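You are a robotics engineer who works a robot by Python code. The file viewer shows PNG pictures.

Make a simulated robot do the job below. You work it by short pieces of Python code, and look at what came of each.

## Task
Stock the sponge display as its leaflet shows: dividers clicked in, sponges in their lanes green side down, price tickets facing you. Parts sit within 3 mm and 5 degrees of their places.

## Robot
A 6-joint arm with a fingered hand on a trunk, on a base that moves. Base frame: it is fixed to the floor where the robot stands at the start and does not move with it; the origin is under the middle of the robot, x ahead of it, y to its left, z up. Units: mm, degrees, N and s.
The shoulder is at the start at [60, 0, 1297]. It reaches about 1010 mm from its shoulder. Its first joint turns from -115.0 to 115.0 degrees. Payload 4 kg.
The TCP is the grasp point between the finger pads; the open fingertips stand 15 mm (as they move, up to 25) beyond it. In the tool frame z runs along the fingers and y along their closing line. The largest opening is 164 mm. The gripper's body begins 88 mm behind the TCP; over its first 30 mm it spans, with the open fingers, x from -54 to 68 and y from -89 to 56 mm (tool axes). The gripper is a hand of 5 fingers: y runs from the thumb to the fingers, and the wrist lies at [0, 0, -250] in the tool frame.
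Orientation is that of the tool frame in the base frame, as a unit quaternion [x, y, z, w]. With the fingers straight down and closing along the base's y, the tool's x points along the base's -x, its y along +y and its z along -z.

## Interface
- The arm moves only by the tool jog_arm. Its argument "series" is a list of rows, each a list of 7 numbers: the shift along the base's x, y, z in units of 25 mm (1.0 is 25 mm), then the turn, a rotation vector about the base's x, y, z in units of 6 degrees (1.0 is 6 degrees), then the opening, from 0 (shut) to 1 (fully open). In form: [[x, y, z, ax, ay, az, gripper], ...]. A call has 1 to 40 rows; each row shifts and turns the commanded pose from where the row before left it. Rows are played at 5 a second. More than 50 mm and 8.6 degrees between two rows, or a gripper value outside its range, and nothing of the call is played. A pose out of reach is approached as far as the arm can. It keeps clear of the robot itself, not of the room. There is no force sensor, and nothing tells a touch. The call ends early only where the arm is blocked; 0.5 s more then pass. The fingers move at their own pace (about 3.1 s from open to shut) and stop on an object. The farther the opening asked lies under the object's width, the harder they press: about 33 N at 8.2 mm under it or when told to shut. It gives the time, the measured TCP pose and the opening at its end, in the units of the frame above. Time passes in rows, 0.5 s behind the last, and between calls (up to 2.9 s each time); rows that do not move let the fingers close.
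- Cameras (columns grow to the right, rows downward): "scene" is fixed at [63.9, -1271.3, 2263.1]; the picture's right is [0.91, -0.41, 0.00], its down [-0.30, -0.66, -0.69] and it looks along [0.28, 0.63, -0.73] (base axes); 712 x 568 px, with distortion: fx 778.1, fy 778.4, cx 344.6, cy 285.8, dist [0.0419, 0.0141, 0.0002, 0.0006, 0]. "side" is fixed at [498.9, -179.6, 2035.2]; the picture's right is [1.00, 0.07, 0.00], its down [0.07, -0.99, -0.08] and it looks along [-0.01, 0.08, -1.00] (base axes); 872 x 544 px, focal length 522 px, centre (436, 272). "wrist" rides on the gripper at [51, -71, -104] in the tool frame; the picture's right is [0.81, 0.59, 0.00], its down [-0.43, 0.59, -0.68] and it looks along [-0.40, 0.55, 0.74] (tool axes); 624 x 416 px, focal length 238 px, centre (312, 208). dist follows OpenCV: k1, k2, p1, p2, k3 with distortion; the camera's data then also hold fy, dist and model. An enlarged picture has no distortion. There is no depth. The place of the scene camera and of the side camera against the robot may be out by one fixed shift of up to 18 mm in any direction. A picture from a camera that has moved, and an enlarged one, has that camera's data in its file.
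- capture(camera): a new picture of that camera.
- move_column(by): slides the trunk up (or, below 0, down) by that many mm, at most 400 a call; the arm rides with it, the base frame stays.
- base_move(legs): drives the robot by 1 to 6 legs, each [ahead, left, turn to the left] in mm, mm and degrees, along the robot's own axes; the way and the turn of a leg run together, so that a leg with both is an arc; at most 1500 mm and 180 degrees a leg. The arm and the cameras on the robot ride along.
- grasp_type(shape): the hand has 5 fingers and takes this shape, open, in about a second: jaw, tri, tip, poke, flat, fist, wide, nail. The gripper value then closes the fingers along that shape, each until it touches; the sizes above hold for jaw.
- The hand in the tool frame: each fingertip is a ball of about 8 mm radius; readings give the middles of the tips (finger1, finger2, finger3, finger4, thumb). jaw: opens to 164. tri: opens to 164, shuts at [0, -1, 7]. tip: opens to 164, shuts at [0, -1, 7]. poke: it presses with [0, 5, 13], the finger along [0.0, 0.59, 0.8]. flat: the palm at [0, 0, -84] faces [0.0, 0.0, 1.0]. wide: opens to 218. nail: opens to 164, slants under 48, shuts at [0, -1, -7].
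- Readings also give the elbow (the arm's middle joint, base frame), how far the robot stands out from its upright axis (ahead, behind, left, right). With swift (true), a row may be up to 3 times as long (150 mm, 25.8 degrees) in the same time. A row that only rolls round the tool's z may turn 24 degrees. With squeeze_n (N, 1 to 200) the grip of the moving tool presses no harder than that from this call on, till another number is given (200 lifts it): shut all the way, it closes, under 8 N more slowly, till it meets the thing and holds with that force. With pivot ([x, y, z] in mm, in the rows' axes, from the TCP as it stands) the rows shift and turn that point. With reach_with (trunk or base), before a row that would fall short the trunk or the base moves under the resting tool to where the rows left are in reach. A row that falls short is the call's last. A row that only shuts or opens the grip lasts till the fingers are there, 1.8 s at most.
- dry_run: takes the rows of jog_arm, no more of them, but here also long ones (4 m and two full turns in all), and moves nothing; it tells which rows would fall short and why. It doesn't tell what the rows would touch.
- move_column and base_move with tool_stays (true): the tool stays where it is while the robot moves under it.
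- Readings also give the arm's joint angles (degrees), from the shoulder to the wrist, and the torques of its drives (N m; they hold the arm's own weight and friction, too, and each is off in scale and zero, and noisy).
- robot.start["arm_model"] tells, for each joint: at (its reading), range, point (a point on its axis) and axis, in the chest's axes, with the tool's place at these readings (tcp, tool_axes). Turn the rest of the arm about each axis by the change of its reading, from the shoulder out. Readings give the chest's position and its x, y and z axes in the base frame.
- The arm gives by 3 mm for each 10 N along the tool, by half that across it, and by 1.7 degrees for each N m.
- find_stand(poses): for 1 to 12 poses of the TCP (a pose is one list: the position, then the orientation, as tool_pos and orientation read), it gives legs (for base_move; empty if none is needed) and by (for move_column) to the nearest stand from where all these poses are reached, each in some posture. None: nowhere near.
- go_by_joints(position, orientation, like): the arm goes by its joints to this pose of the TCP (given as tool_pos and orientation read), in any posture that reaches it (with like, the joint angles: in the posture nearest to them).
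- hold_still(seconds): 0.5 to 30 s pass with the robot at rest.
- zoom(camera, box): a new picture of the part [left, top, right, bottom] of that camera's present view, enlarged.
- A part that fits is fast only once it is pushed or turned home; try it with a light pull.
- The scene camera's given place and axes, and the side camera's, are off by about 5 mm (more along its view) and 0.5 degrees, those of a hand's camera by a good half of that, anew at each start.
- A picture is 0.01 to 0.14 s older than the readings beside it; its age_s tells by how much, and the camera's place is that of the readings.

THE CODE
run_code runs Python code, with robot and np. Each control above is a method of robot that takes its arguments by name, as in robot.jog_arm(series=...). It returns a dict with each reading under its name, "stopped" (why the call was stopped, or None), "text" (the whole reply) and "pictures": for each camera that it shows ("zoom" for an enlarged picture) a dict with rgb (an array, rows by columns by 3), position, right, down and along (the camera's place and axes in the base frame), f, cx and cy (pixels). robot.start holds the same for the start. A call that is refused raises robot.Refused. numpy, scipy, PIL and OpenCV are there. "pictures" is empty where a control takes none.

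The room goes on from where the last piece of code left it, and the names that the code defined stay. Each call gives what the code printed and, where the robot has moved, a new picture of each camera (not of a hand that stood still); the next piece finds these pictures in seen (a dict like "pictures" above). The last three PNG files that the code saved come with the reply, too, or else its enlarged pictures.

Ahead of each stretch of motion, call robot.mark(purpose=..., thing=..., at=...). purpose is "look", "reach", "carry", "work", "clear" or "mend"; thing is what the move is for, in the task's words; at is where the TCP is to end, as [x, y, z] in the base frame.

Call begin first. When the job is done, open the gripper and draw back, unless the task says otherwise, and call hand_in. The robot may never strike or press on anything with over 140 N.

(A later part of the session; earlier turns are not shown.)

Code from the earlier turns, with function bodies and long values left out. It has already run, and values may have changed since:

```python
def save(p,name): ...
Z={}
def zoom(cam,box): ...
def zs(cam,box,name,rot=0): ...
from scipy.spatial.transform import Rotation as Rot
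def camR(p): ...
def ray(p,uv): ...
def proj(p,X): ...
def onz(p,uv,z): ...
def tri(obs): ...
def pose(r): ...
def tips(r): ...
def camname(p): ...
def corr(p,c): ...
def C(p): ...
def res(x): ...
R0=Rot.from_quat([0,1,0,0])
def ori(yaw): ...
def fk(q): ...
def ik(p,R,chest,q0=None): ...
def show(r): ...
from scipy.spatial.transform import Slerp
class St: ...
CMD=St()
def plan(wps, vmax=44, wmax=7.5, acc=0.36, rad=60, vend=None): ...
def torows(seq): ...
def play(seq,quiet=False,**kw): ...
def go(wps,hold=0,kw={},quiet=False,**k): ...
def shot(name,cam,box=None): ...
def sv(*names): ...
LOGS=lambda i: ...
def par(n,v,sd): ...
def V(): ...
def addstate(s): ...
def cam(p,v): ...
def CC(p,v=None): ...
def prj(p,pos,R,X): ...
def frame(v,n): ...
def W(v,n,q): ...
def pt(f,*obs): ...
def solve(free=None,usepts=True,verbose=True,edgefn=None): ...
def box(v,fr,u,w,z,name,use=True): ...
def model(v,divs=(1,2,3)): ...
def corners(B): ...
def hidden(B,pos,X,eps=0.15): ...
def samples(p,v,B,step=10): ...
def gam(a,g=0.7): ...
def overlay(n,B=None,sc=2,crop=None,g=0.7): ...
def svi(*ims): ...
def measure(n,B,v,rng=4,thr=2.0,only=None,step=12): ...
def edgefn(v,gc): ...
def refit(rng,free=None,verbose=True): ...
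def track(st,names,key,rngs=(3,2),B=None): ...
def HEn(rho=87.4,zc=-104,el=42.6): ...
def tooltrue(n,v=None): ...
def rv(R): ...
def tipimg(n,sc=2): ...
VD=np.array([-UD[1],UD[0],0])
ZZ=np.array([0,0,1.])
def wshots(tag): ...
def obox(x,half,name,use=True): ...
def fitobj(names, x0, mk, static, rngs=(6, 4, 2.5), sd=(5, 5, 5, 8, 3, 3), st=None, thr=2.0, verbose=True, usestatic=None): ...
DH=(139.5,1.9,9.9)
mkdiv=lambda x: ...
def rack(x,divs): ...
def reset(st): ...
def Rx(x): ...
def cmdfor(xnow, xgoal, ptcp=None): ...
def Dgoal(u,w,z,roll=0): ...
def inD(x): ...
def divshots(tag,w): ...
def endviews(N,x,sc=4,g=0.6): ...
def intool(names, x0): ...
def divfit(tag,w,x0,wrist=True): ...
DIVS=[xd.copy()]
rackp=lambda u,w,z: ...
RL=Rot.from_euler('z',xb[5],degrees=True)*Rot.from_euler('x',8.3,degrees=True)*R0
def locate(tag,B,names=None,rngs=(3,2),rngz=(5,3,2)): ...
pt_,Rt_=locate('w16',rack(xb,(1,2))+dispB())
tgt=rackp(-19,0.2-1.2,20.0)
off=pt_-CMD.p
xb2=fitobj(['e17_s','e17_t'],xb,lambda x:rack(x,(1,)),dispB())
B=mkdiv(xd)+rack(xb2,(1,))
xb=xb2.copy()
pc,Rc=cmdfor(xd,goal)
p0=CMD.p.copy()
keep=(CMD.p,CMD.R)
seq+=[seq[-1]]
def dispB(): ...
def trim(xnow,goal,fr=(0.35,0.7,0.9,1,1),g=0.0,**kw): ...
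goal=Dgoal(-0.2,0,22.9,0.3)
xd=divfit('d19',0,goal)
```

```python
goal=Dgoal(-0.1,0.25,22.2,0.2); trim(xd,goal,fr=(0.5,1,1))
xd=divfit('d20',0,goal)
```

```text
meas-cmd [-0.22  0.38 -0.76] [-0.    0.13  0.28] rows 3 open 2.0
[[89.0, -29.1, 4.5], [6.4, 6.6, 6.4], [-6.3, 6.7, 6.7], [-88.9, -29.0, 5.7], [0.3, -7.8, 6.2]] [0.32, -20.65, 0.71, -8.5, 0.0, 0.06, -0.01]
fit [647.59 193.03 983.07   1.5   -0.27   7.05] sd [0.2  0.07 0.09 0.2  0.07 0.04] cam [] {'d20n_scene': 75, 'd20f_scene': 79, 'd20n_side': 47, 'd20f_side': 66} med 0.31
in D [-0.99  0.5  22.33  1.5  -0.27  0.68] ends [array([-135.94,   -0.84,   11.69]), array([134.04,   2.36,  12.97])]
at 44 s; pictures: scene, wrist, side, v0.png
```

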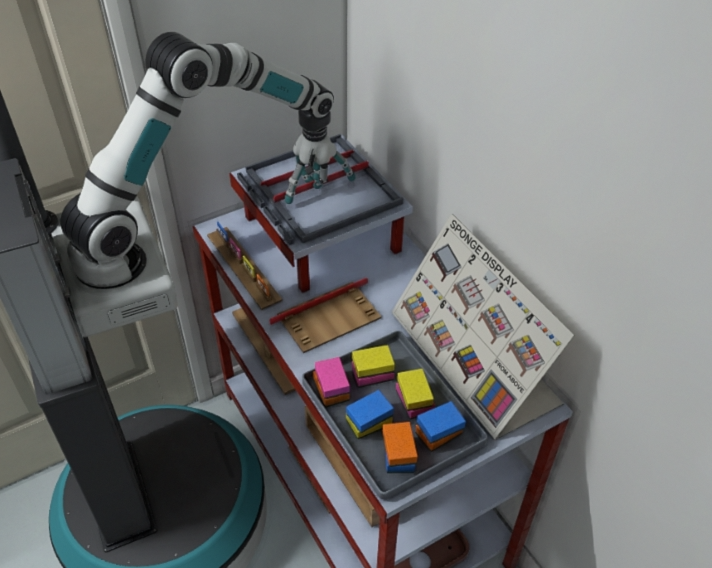

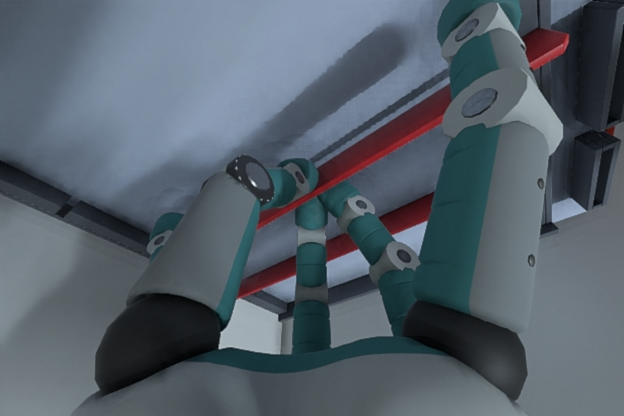

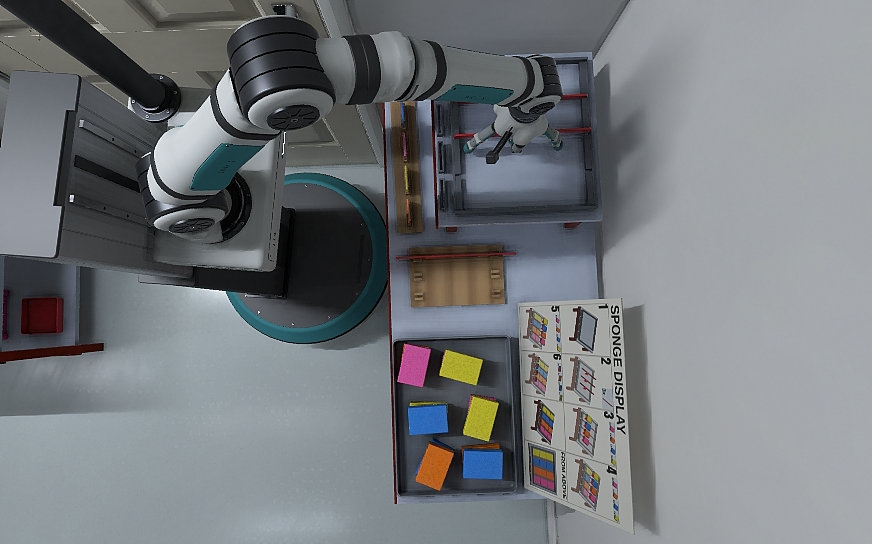

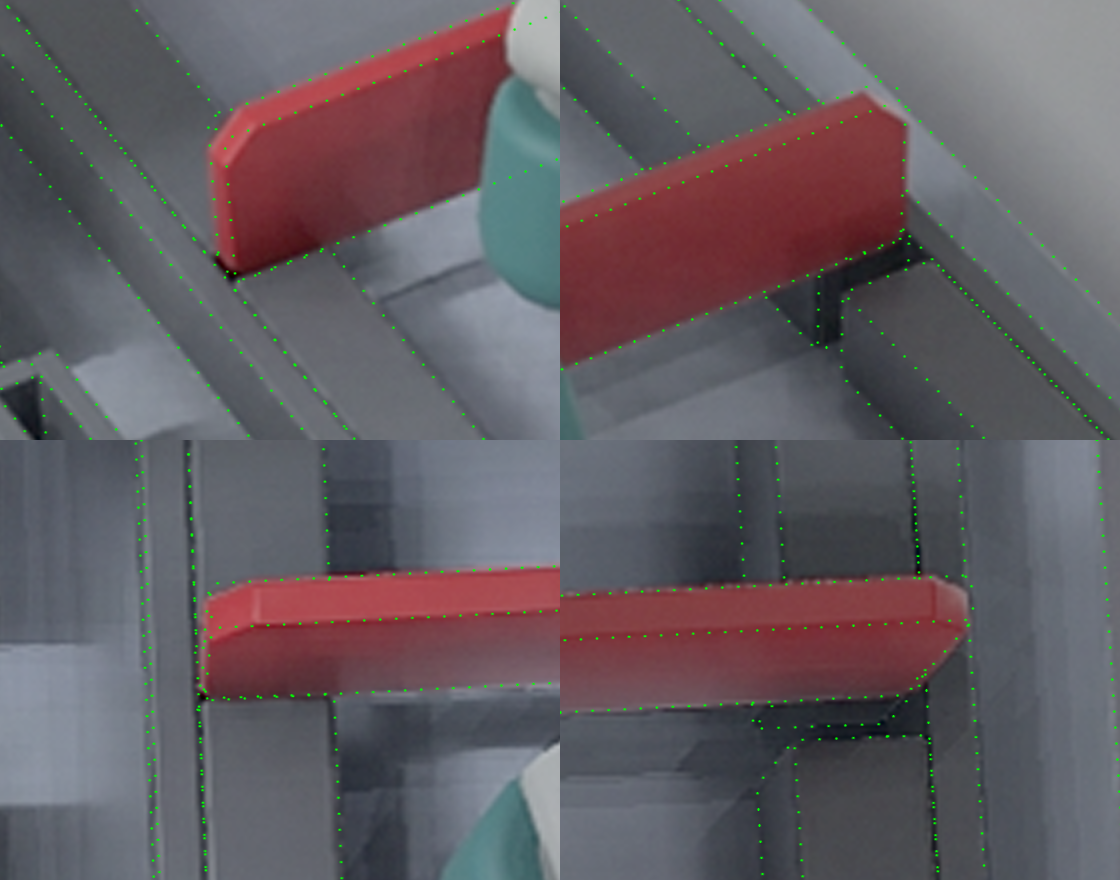

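```python
goal=Dgoal(-0.4,-0.1,22.0,1.2); goal[4]=-0.1; trim(xd,goal,fr=(0.5,1,1))
xd=divfit('d21',0,goal)
```

```text
meas-cmd [ 0.72  0.23 -1.28] [ 0.09 -0.11  0.04] rows 3 open 2.0
[[89.0, -29.1, 4.5], [6.3, 7.0, 7.4], [-6.3, 6.7, 6.7], [-88.9, -29.0, 5.7], [0.3, -7.8, 6.2]] [0.88, -20.22, 0.85, -8.45, 0.07, 0.07, 0.0]
fit [648.3  192.37 982.59   0.76  -0.11   5.96] sd [0.16 0.07 0.1  0.2  0.07 0.04] cam [] {'d21n_scene': 73, 'd21f_scene': 80, 'd21n_side': 46, 'd21f_side': 66} med 0.34
in D [-0.35 -0.24 21.85  0.76 -0.11 -0.41] ends [array([-135.33,    0.86,   11.59]), array([134.66,  -1.07,  12.11])]
at 44 s; pictures: scene, wrist, side, v0.png
```

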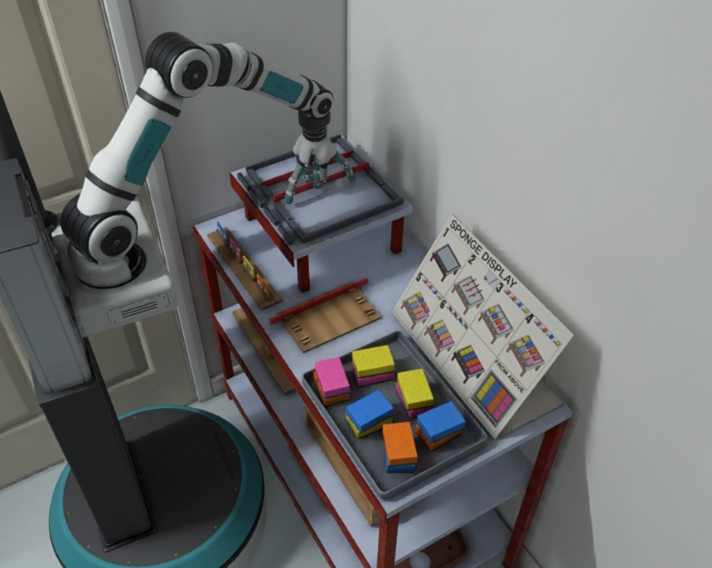

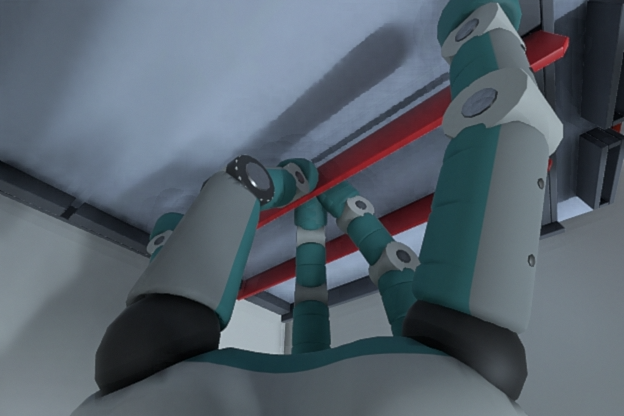

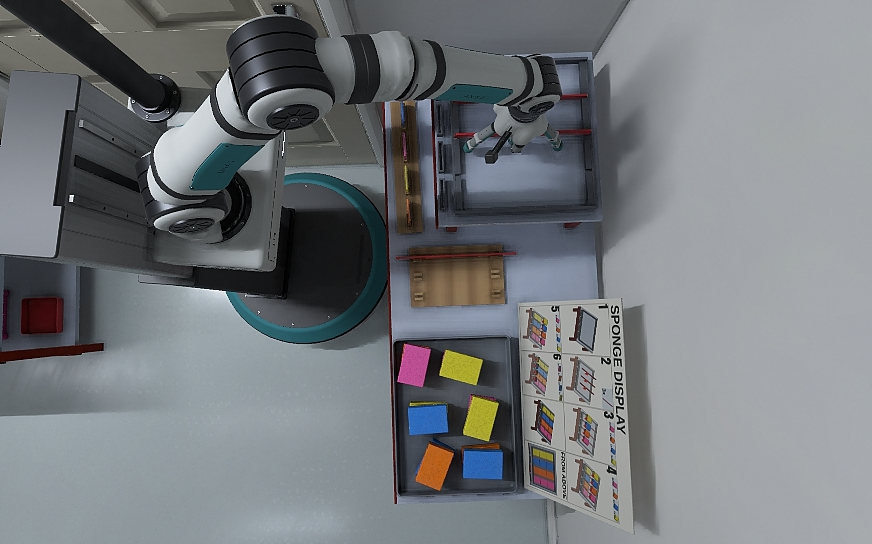

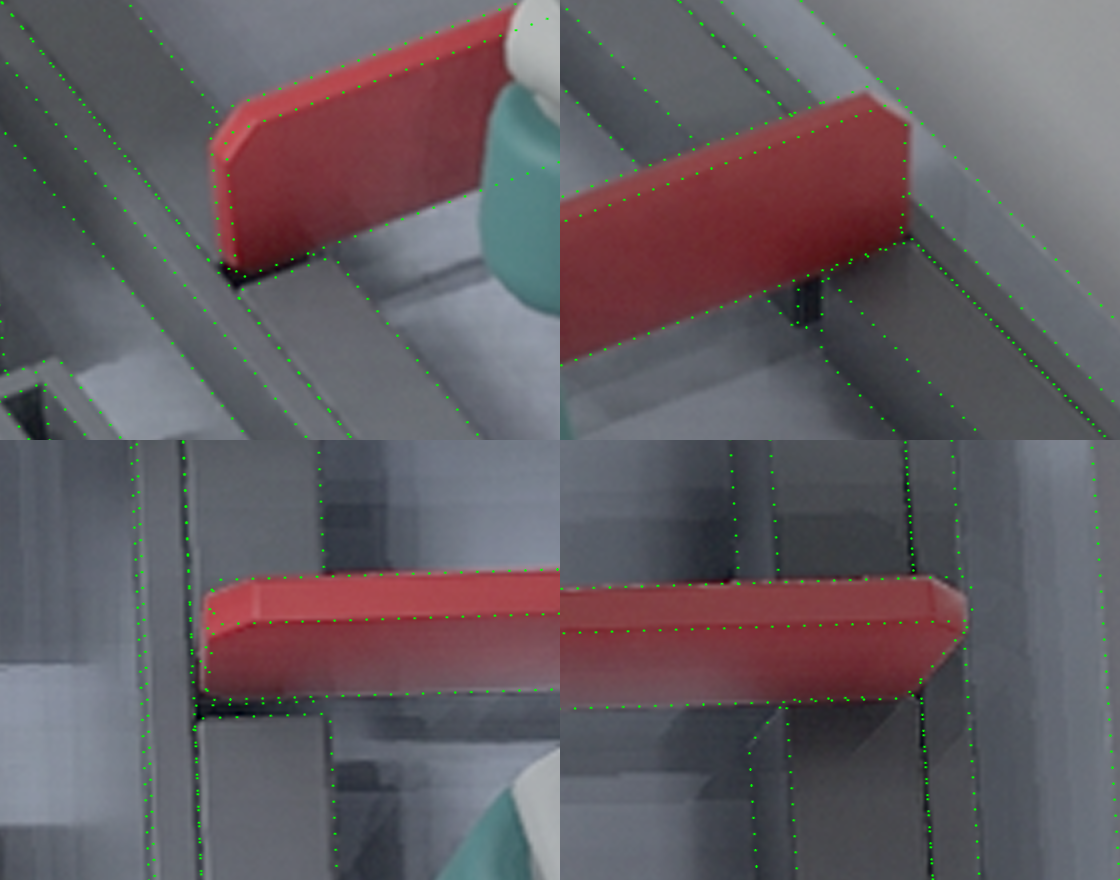

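```python
robot.mark(purpose='work',thing='divider',at=[float(x) for x in CMD.p-ZZ*12])
p0=CMD.p.copy();Rk=CMD.R
seq=[(p0-ZZ*b+VD*0.05,Rot.from_euler('z',a,degrees=True)*Rk,0.0) for a,b in ((0.12,0.4),(0.25,0.9),(0.36,1.5),(0.36,2.2))]
r=play(seq,quiet=True); print(r['fingertips'],r['joint torques'])
xd=divfit('d22',0,Dgoal(-0.3,0,20.5,0.7))
```

```text
meas-cmd [-1.17  0.28 -1.18] [0.07 0.22 0.26] rows 4 open 2.0
[[89.0, -29.1, 4.5], [6.3, 7.0, 7.4], [-6.3, 6.7, 6.7], [-88.9, -29.0, 5.7], [0.3, -7.8, 6.2]] [0.21, -20.55, 0.88, -7.73, 0.02, 0.09, -0.02]
fit [647.51 192.2  980.17   2.95  -0.89   6.28] sd [0.16 0.06 0.09 0.17 0.06 0.03] cam [] {'d22n_scene': 69, 'd22f_scene': 80, 'd22n_side': 46, 'd22f_side': 68} med 0.28
in D [-1.16 -0.32 19.43  2.95 -0.89 -0.08] ends [array([-135.99,    0.39,    7.34]), array([133.97,  -0.  ,  11.55])]
at 45 s; pictures: scene, wrist, side, v0.png
```

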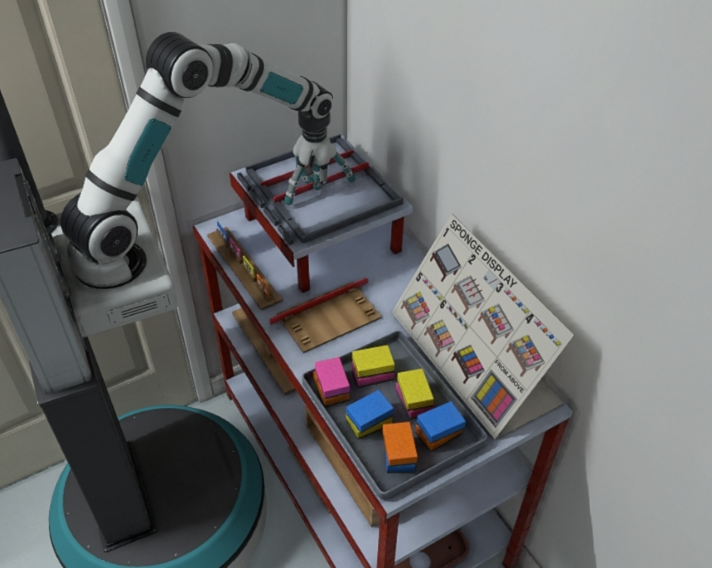

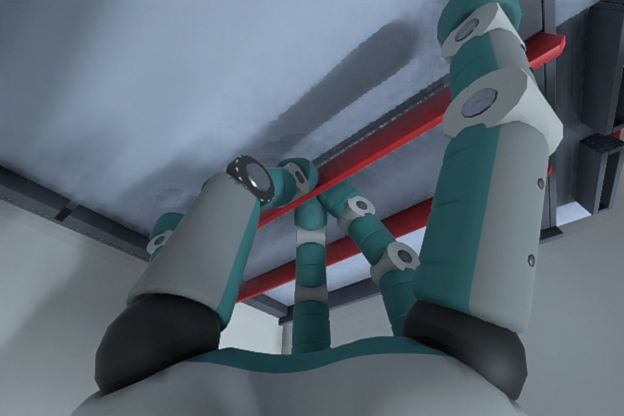

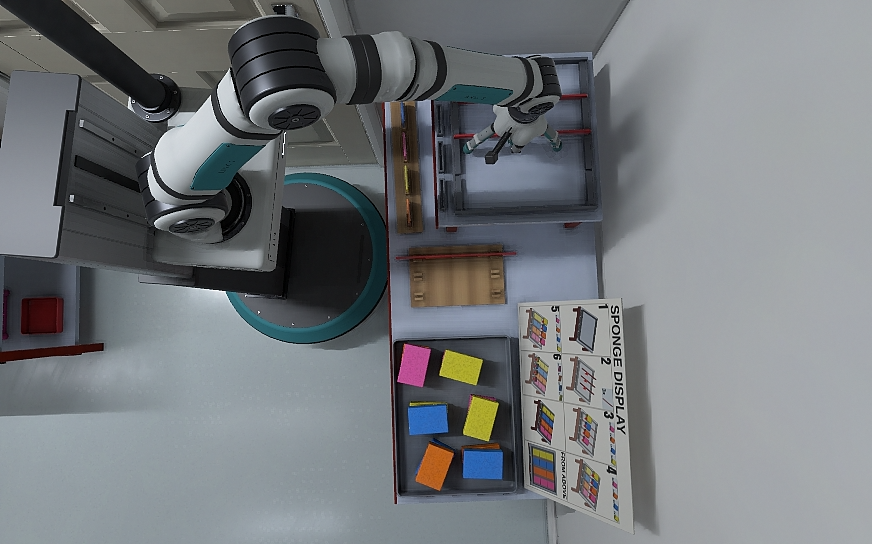

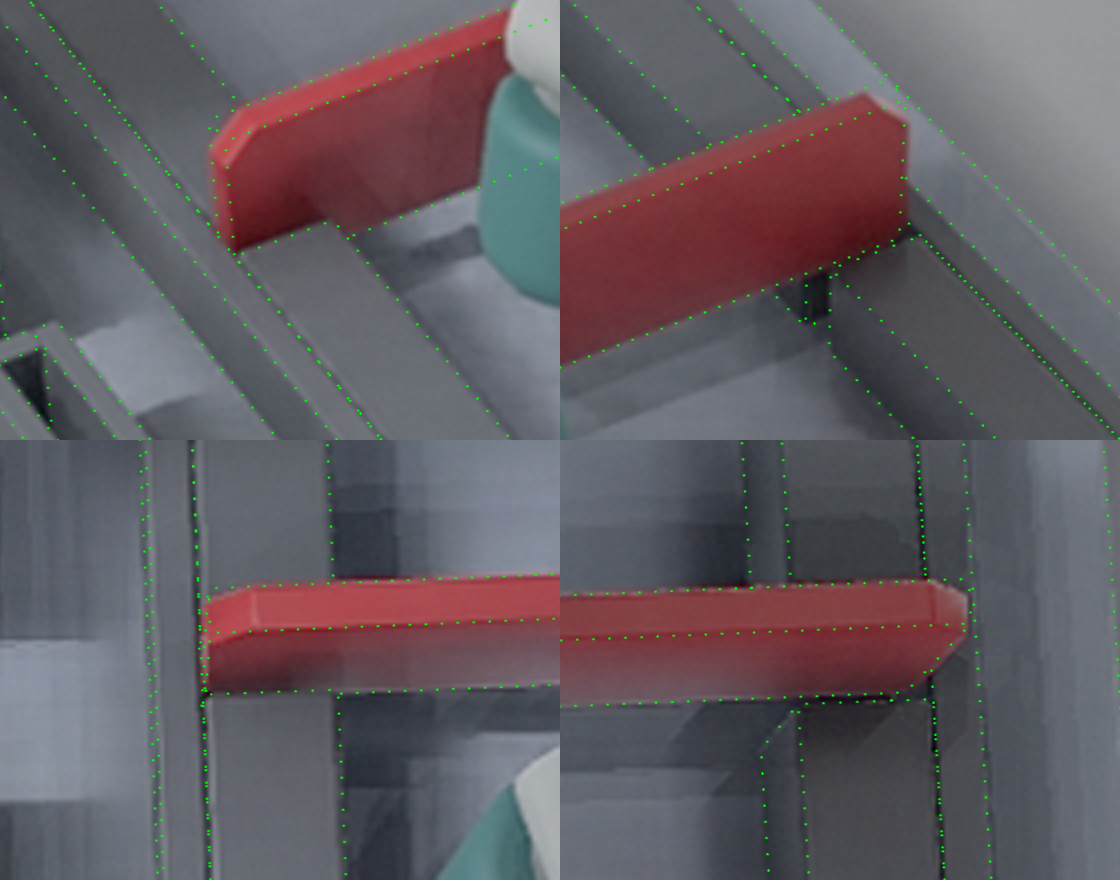

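```python
goal=Dgoal(-0.7,0,11.5,1.5); goal[4]=xd[4]; goal[5]=xd[5]+0.03
trim(xd,goal,fr=(0.12,0.28,0.5,0.75,1))
xd=divfit('d23',0,Dgoal(-0.5,0,12.5,1))
```

```text
meas-cmd [-0.68  0.1  -1.21] [-0.3  -0.05  0.24] rows 5 open 1.9
[[89.0, -29.1, 4.5], [6.3, 7.0, 7.4], [-6.3, 6.7, 6.7], [-88.9, -29.0, 5.7], [0.3, -7.8, 6.2]] [0.87, -21.45, 0.82, -7.82, -0.05, -0.03, -0.05]
fit [648.2  191.58 971.37  -4.81   0.27   6.32] sd [0.16 0.09 0.09 0.36 0.06 0.04] cam [] {'d23n_scene': 66, 'd23f_scene': 75, 'd23n_side': 49, 'd23f_side': 54} med 0.33
in D [-0.54 -1.02 10.63 -4.81  0.27 -0.04] ends [array([-135.59,   -1.76,    1.31]), array([134.41,  -1.95,   0.03])]
at 47 s; pictures: scene, wrist, side, v0.png
```

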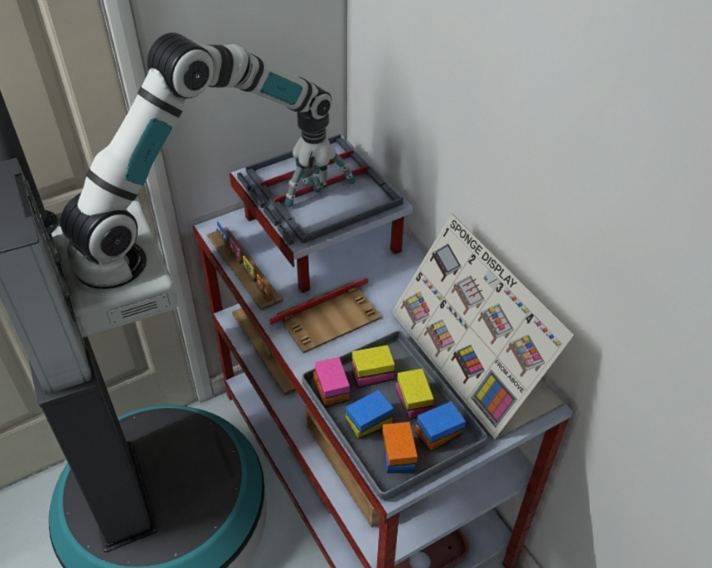

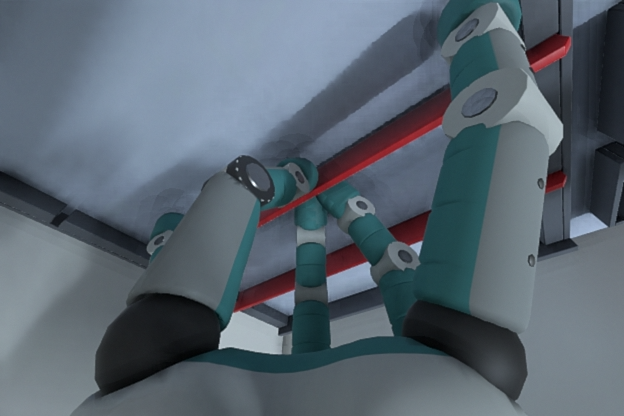

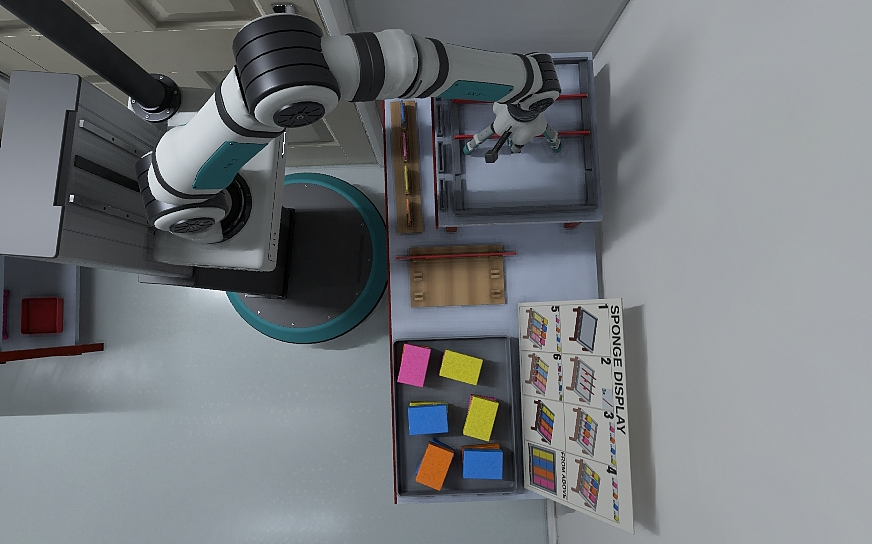

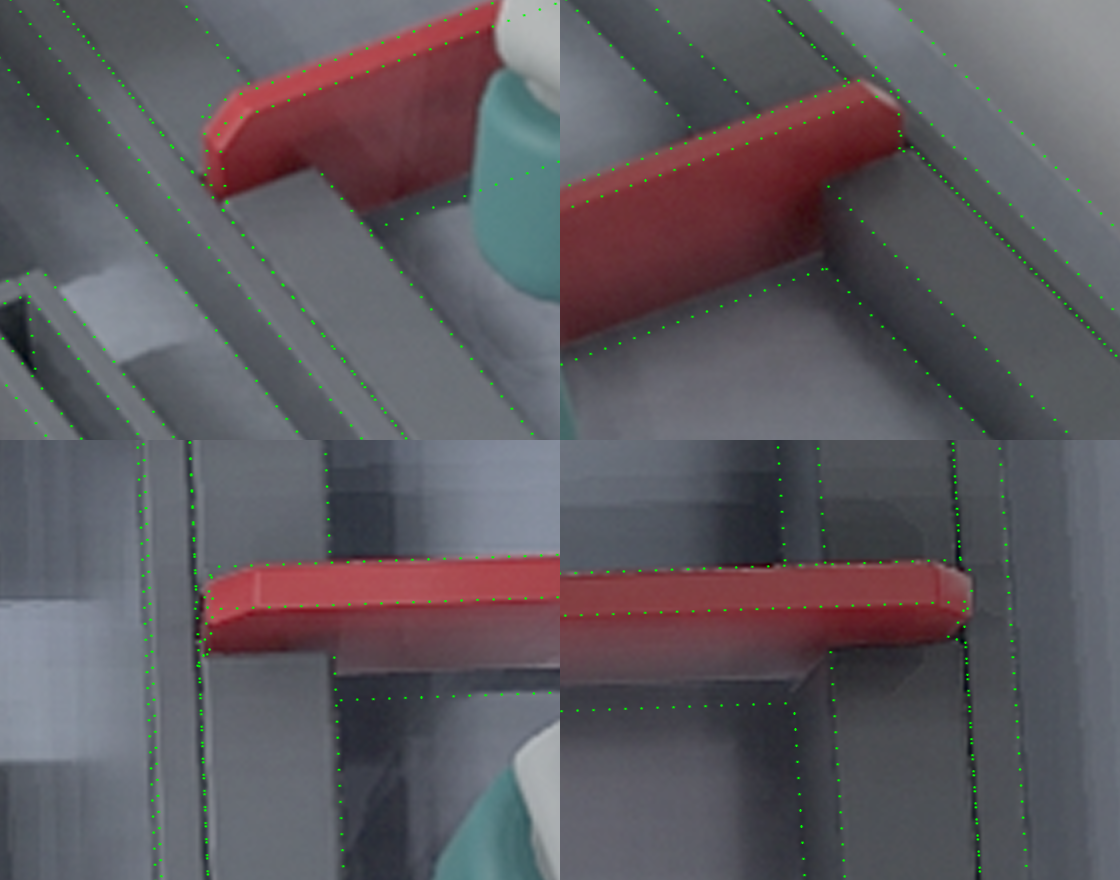

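```python
PD=CMD.p.copy()
r=play([(PD-ZZ*b,CMD.R,0.0) for b in (1,2.2,3.5,5,6.3,6.3)],quiet=True,squeeze_n=14); print(r['fingertips'],r['joint torques'])
N=divshots('d24',0); xd=fitobj(N,Dgoal(-0.5,0,10,0.5),mkdiv,dispB(),rngs=(3,2.5,2)); print(inD(xd))
r=play([(PD+ZZ*b,CMD.R,0.0) for b in (-4,-2,-0.5,0.7,1.6)],quiet=True); print(r['fingertips'],r['joint torques'])
N=divshots('d25',0); xd=fitobj(N,xd,mkdiv,dispB(),rngs=(4,2.5,2)); print(inD(xd)); svi(endviews(N,xd,4))
```

```text
meas-cmd [ 0.12 -0.2   2.79] [-0.18 -0.16  0.12] rows 6 open 2.0
[[89.0, -29.1, 4.5], [6.3, 7.0, 7.4], [-5.2, 6.5, 5.5], [-88.9, -29.0, 5.7], [0.3, -7.8, 6.2]] [2.11, -15.8, 0.72, -6.08, -0.36, -0.47, -0.05]
fit [648.02 192.3  970.81   1.81   0.07   6.37] sd [0.17 0.07 0.1  0.21 0.06 0.04] cam [] {'d24n_scene': 64, 'd24f_scene': 71, 'd24n_side': 51, 'd24f_side': 63} med 0.37
[-0.64 -0.28 10.07  1.81  0.07  0.  ]
  meas-cmd [-1.18 -0.7  -4.31] [-0.42  0.06  0.24] rows 5 open 1.9
[[89.0, -29.1, 4.5], [6.3, 7.0, 7.4], [-5.9, 7.1, 5.8], [-88.9, -29.0, 5.7], [0.3, -7.8, 6.2]] [1.0, -23.6, 0.66, -9.99, -0.4, -0.3, 0.02]
fit [647.98 192.53 970.89   0.48   0.01   6.38] sd [0.19 0.07 0.09 0.19 0.06 0.04] cam [] {'d25n_scene': 69, 'd25f_scene': 78, 'd25n_side': 45, 'd25f_side': 67} med 0.3
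[-0.65 -0.04 10.15  0.48  0.01  0.01]
at 49 s; pictures: scene, wrist, side, v0.png
```

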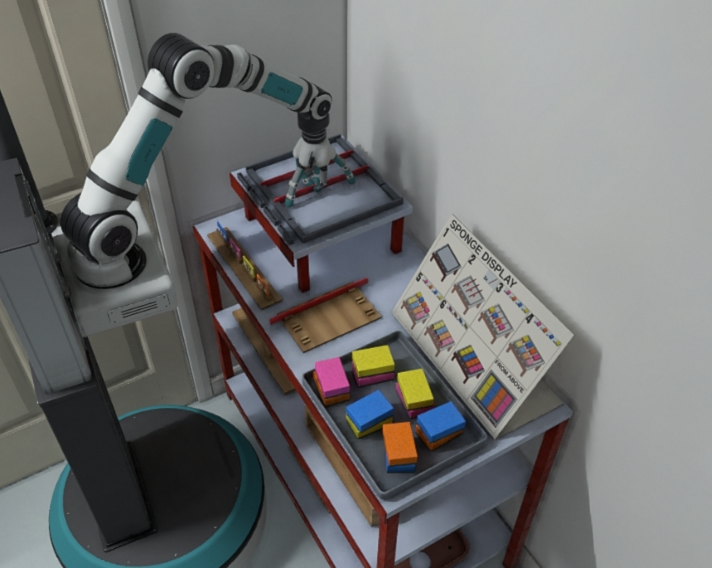

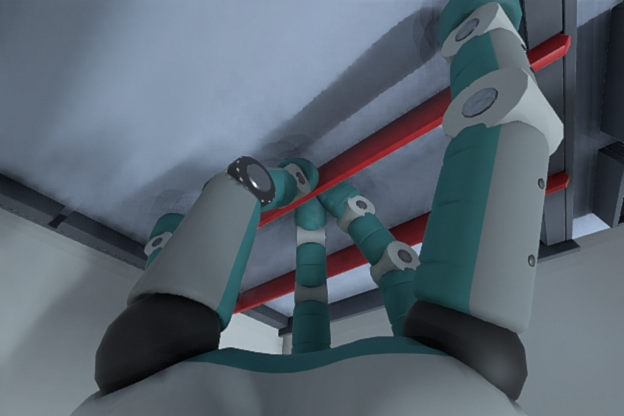

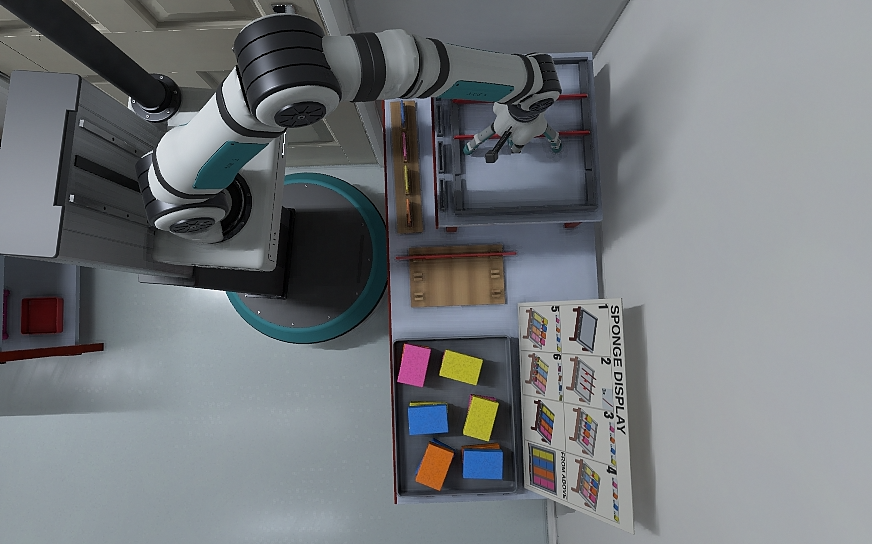

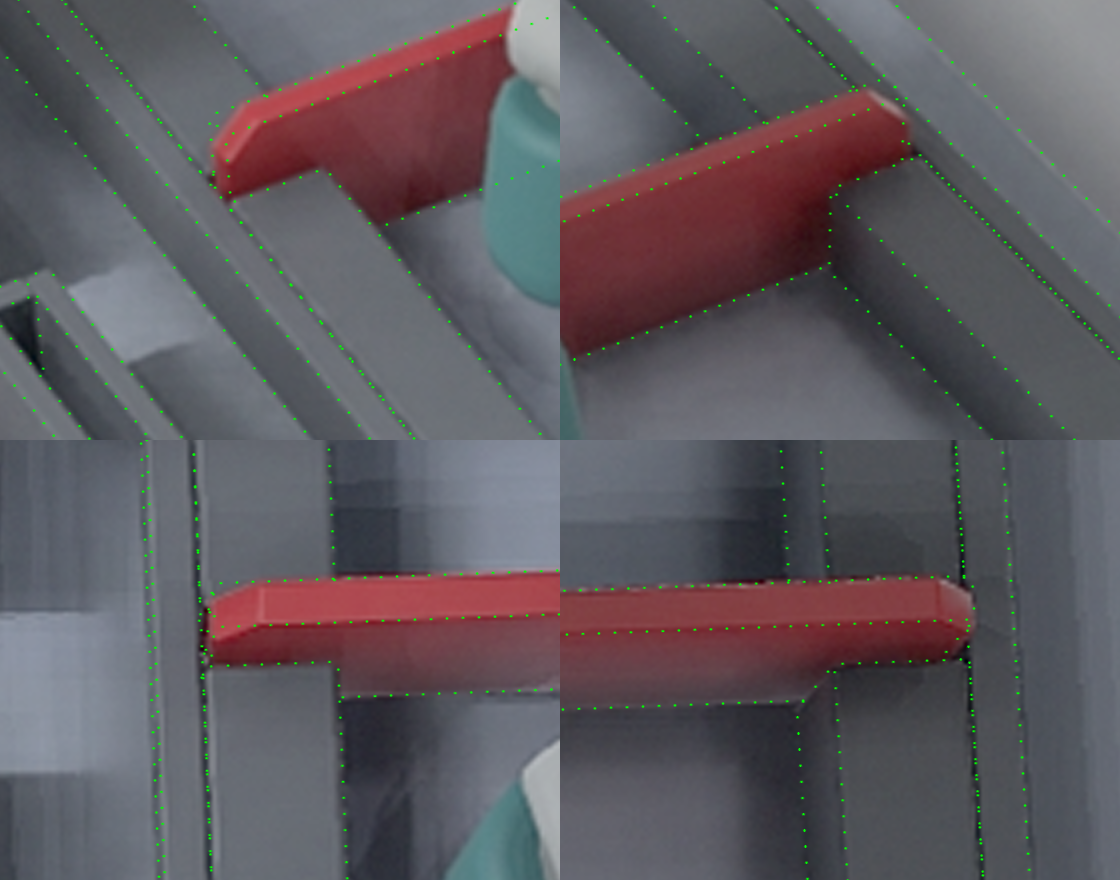

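```python
DIVS.append(xd.copy())
robot.mark(purpose='clear',thing='divider',at=[float(x) for x in PD+ZZ*60])
pn=PD-ZZ*1.0
r=play([(pn,CMD.R,14/164),(pn+ZZ*1,CMD.R,20/164),(pn+ZZ*6,CMD.R,26/164),(pn+ZZ*18,CMD.R,26/164)],quiet=True)
g1=rackp(-19,45.2-1.3,20); print('in D',inD(np.r_[g1,0,0,0])); robot.mark(purpose='reach',thing='divider',at=[float(x) for x in g1])
RL=Rot.from_euler('z',xb[5],degrees=True)*Rot.from_euler('x',9.5,degrees=True)*R0
ax=-RL.apply([0,0,1])
r=go([(pn+[-5,-15,65],None,26),([g1[0]+10,g1[1]-62,1045],RL,26),(g1+ax*45-VD*3,RL,26)],rad=[40,50],vmax=42,acc=0.36,vend=0.25)
st=wshots('w26'); shot('e26_s','scene',[265,235,395,365]); shot('e26_t','side',[385,215,530,325])
xb2=fitobj(['e26_s','e26_t'],xb,lambda x:rack(x,(1,)),dispB())
pt_,Rt_=locate('w26',rack(xb2,(1,))+dispB())
svi(np.hstack([overlay('w26'+k,rack(xb2,(1,)),sc=1) for k in 'ab']),gam(Z['e26_t']['rgb']))
```

```text
meas-cmd [ 0.92  1.1  -3.01] [-0.41 -0.17  0.12] rows 4 open 26.7
in D [-158.31 -230.08 -132.44    0.      0.     -6.37]
t 53.9 pos [514.1 -65.6 871.9] rot [9.41 0.69 6.43] open 26.7 stopped None
  tips [[113.4, -36.4, -10.8], [12.6, 17.0, 6.8], [-12.4, 16.8, 6.3], [-111.4, -36.1, -8.6], [-0.4, -21.0, 6.0]]
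  q [11.2, 36.0, 0.0, 119.0, 18.6, 29.2, -124.3] tau [0.16, -16.97, 0.61, -4.76, 0.14, 0.05, 0.05] chest [22.3, -18.9, 1206.1]
  meas-cmd [-3.87 -1.67 -0.78] [-0.09  0.15  0.03] rows 15 open 26.7
fit [540.57 -95.08 808.09   0.19  -0.02   6.43] sd [0.05 0.05 0.09 0.09 0.06 0.03] cam [] {'e26_s': 245, 'e26_t': 206} med 0.28
cam corr [-0.16 -0.73 -0.1   0.08 -0.05  0.05] n 409 med 0.76 true-cmd [-3.8  -1.29 -0.48] [-0.1   0.13  0.09]
at 54 s; pictures: scene, wrist, side, v0.png, v1.png
```

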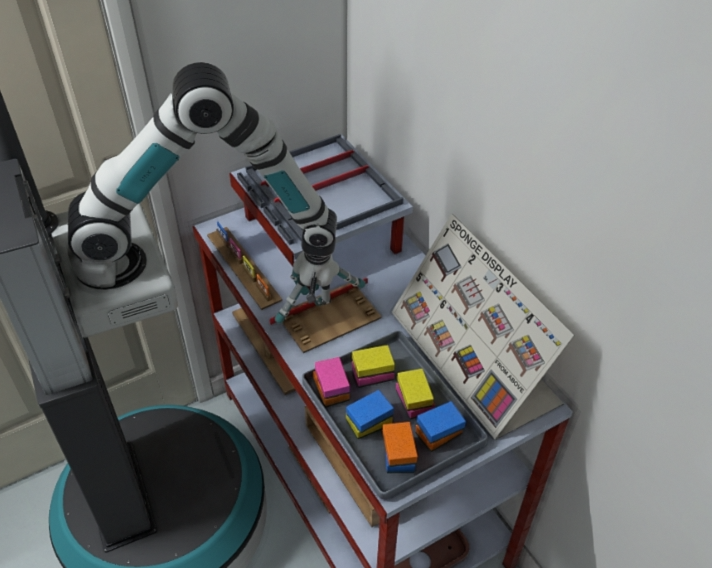

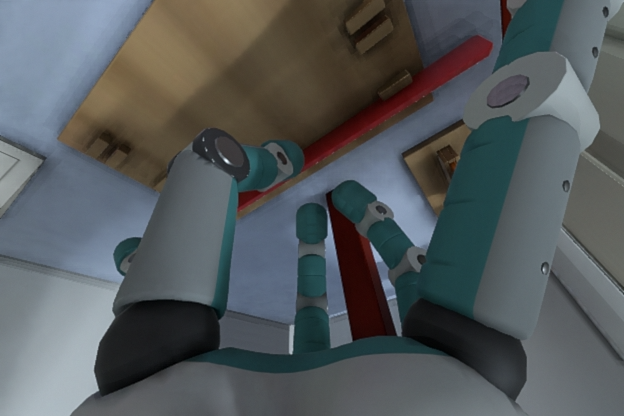

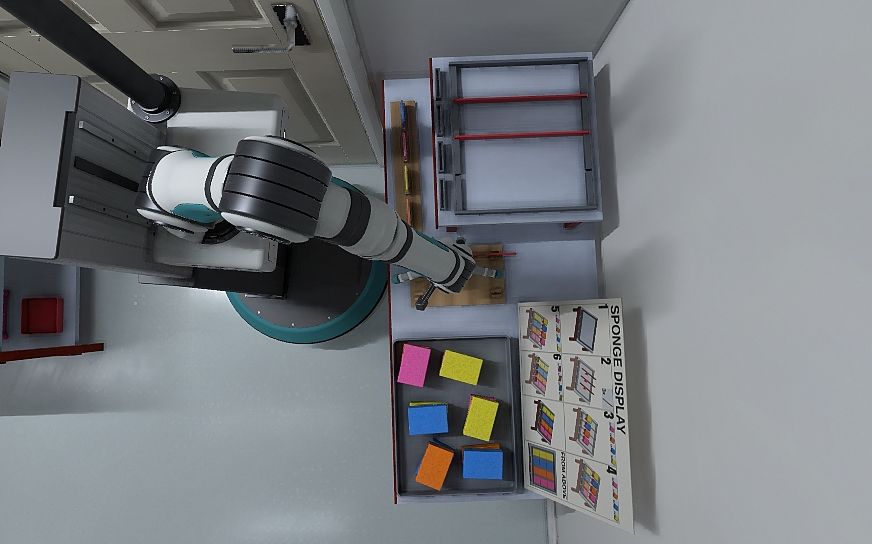

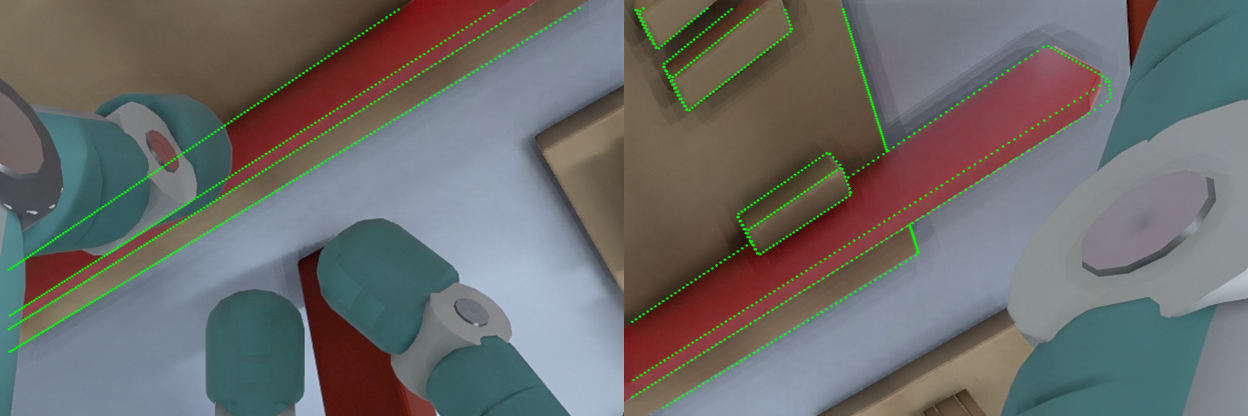

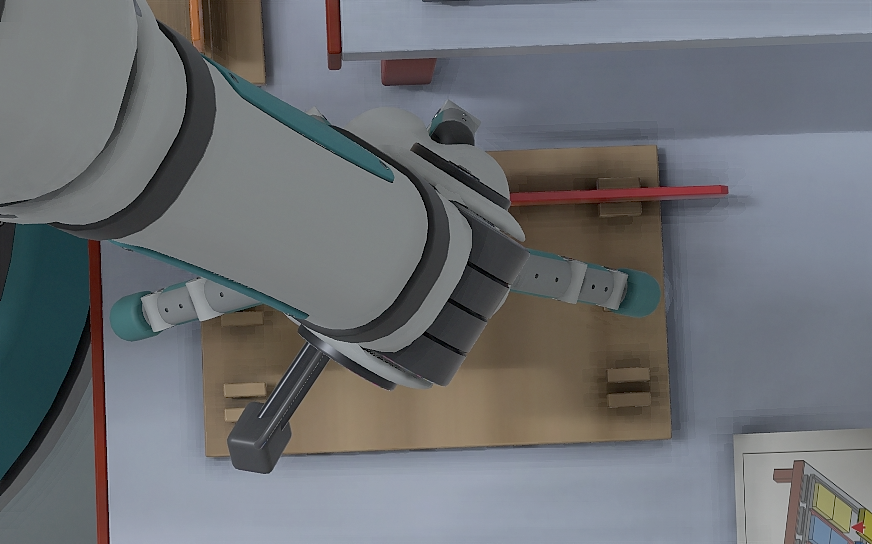

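```python
off=pt_-CMD.p; off[0]=-2.8; tgt=g1+ZZ*0.2
seq=plan([(tgt-off+ZZ*17-VD*0.5,RL,20),(tgt-off,RL,20)],vmax=16,acc=0.45,rad=8)
seq+=[(seq[-1][0],seq[-1][1],0.0)]*2
r=play(seq,squeeze_n=9)
st=wshots('w27'); shot('e27_s','scene',[260,250,390,350]); shot('e27_t','side',[385,225,530,315])
xb2=fitobj(['e27_s','e27_t'],xb,lambda x:rack(x,()),dispB())
xd=fitobj(['e27_s','e27_t'],[*rackp(0,45,11.5),4,0,6.4],mkdiv,rack(xb2,())+dispB(),rngs=(8,5,3,2))
B=mkdiv(xd)+rack(xb2,())
svi(overlay('e27_s',B,sc=1),overlay('e27_t',B,sc=1),gam(Z['w27a']['rgb']))
```

```text
t 56.6 pos [517.5 -52.9 829.8] rot [9.41 0.69 6.43] open 0.0 stopped None
  tips [[103.8, -33.9, -2.8], [4.6, 7.0, 9.3], [-6.9, 6.9, 6.2], [-102.7, -34.3, -2.8], [-0.4, -7.9, 7.5]]
  q [9.5, 42.5, 0.0, 116.7, 21.8, 25.0, -126.1] tau [0.43, -18.07, 0.91, -4.52, -0.05, 0.16, 0.03] chest [22.5, -18.8, 1206.1]
  meas-cmd [-2.11 -0.62  0.82] [-0.09  0.15  0.03] rows 7 open 0.0
fit [540.6  -95.51 807.85   0.11  -0.03   6.51] sd [0.04 0.03 0.12 0.09 0.06 0.02] cam [] {'e27_s': 202, 'e27_t': 202} med 0.36
fit [535.99 -50.65 817.48   4.39  -0.62   6.34] sd [0.28 0.11 0.17 0.3  0.1  0.06] cam [] {'e27_s': 81, 'e27_t': 60} med 0.33
at 57 s; pictures: scene, wrist, side, v0.png, v1.png, v2.png
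```

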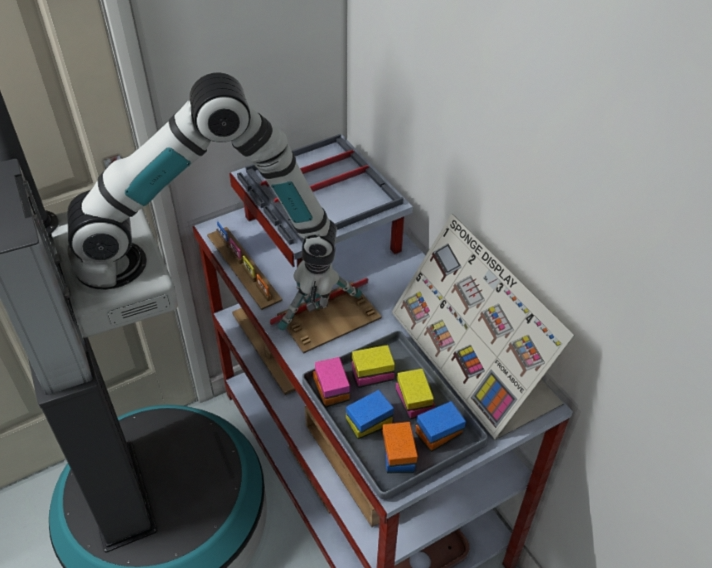

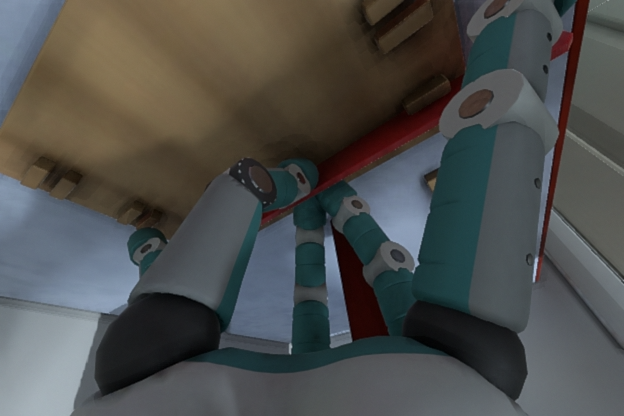

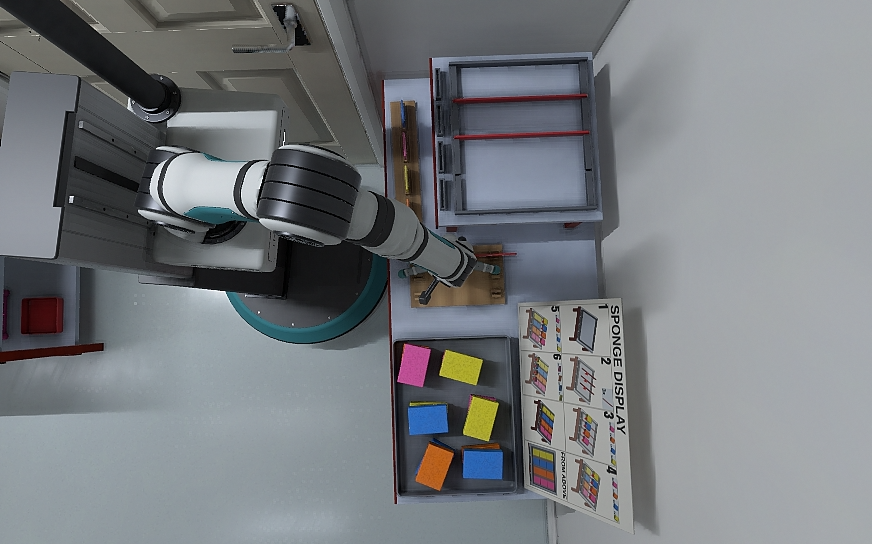

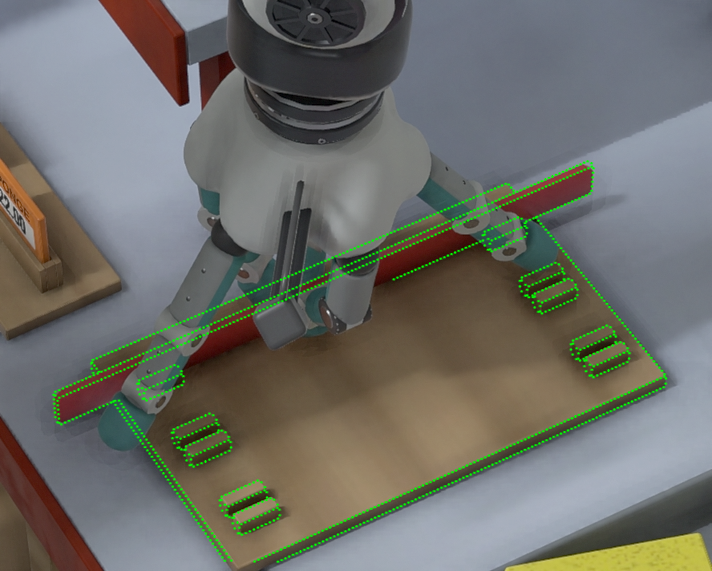

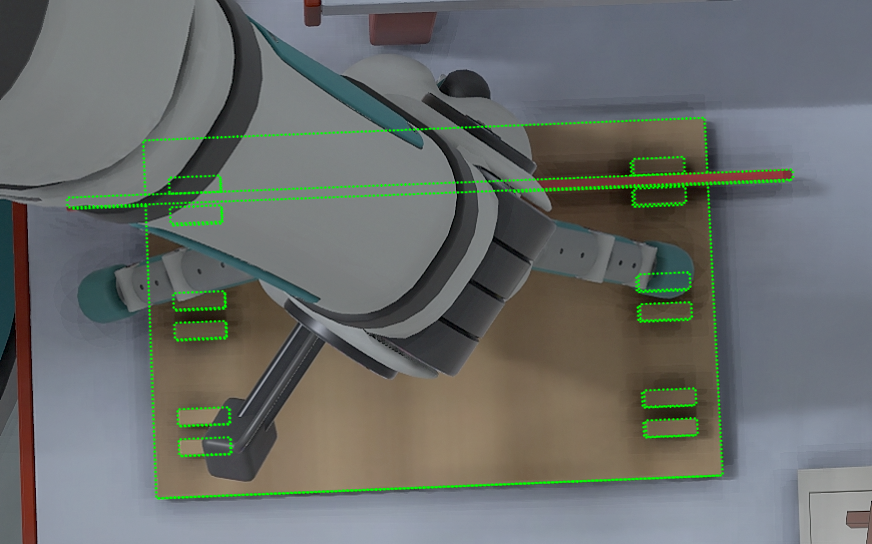

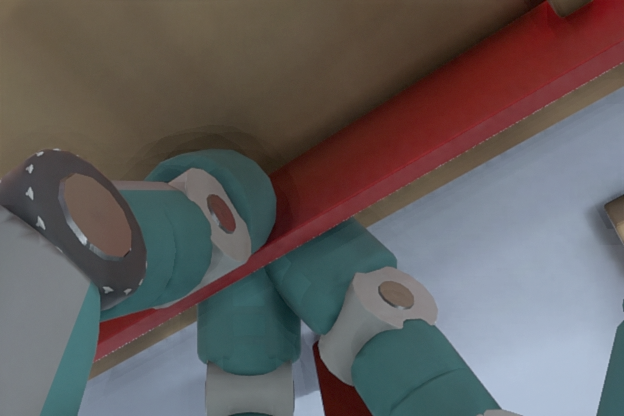

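```python
goal=Dgoal(-1.2,-78,33,0); pc,Rc=cmdfor(xd,goal); print(pc,rv(Rc))
robot.mark(purpose='carry',thing='divider',at=[float(x) for x in pc-ZZ*22])
p0=CMD.p.copy()
seq=[(p0+ZZ*z-VD*w,CMD.R,0.0) for z,w in ((3,0),(9,0),(20,2))]
keep=CMD.p; CMD.p=seq[-1][0]
seq+=plan([(p0+ZZ*90-VD*20,None,0),(np.r_[(p0-VD*20)[:2],1048],None,0),([pc[0],pc[1],1048],Rc,0),(pc,Rc,0)],rad=[20,55,35],vmax=40,acc=0.4,vend=0.22)
CMD.p=keep; seq+=[seq[-1]]
r=play(seq)
xd=divfit('d28',-78,goal)
```

```text
[ 639.73  114.33 1005.43] [5.07 0.91 6.37]
t 60.5 pos [ 635.4  114.1 1004.4] rot [5.04 0.69 6.3 ] open 0.0 stopped None
  tips [[94.6, -31.9, 3.2], [6.1, 5.8, 9.8], [-6.2, 6.5, 6.9], [-98.1, -32.4, 0.8], [-0.4, -7.9, 7.5]]
  q [-11.3, 34.0, 0.0, 94.9, 6.5, 51.2, -89.1] tau [0.64, -20.28, 0.77, -7.82, 0.07, -0.07, -0.06] chest [23.2, -18.6, 1208.1]
  meas-cmd [-4.33 -0.23 -1.03] [-0.01 -0.22 -0.07] rows 18 open 0.0
fit [655.51 115.96 993.71   2.15  -4.99   5.43] sd [0.19 0.12 0.14 0.3  0.1  0.07] cam [] {'d28n_scene': 52, 'd28f_scene': 64, 'd28n_side': 36, 'd28f_side': 42} med 0.43
in D [ -1.67 -76.97  32.97   2.15  -4.99  -0.94] ends [array([-135.26,  -74.4 ,   11.26]), array([133.68, -78.82,  34.77])]
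at 60 s; pictures: scene, wrist, side, v0.png
```

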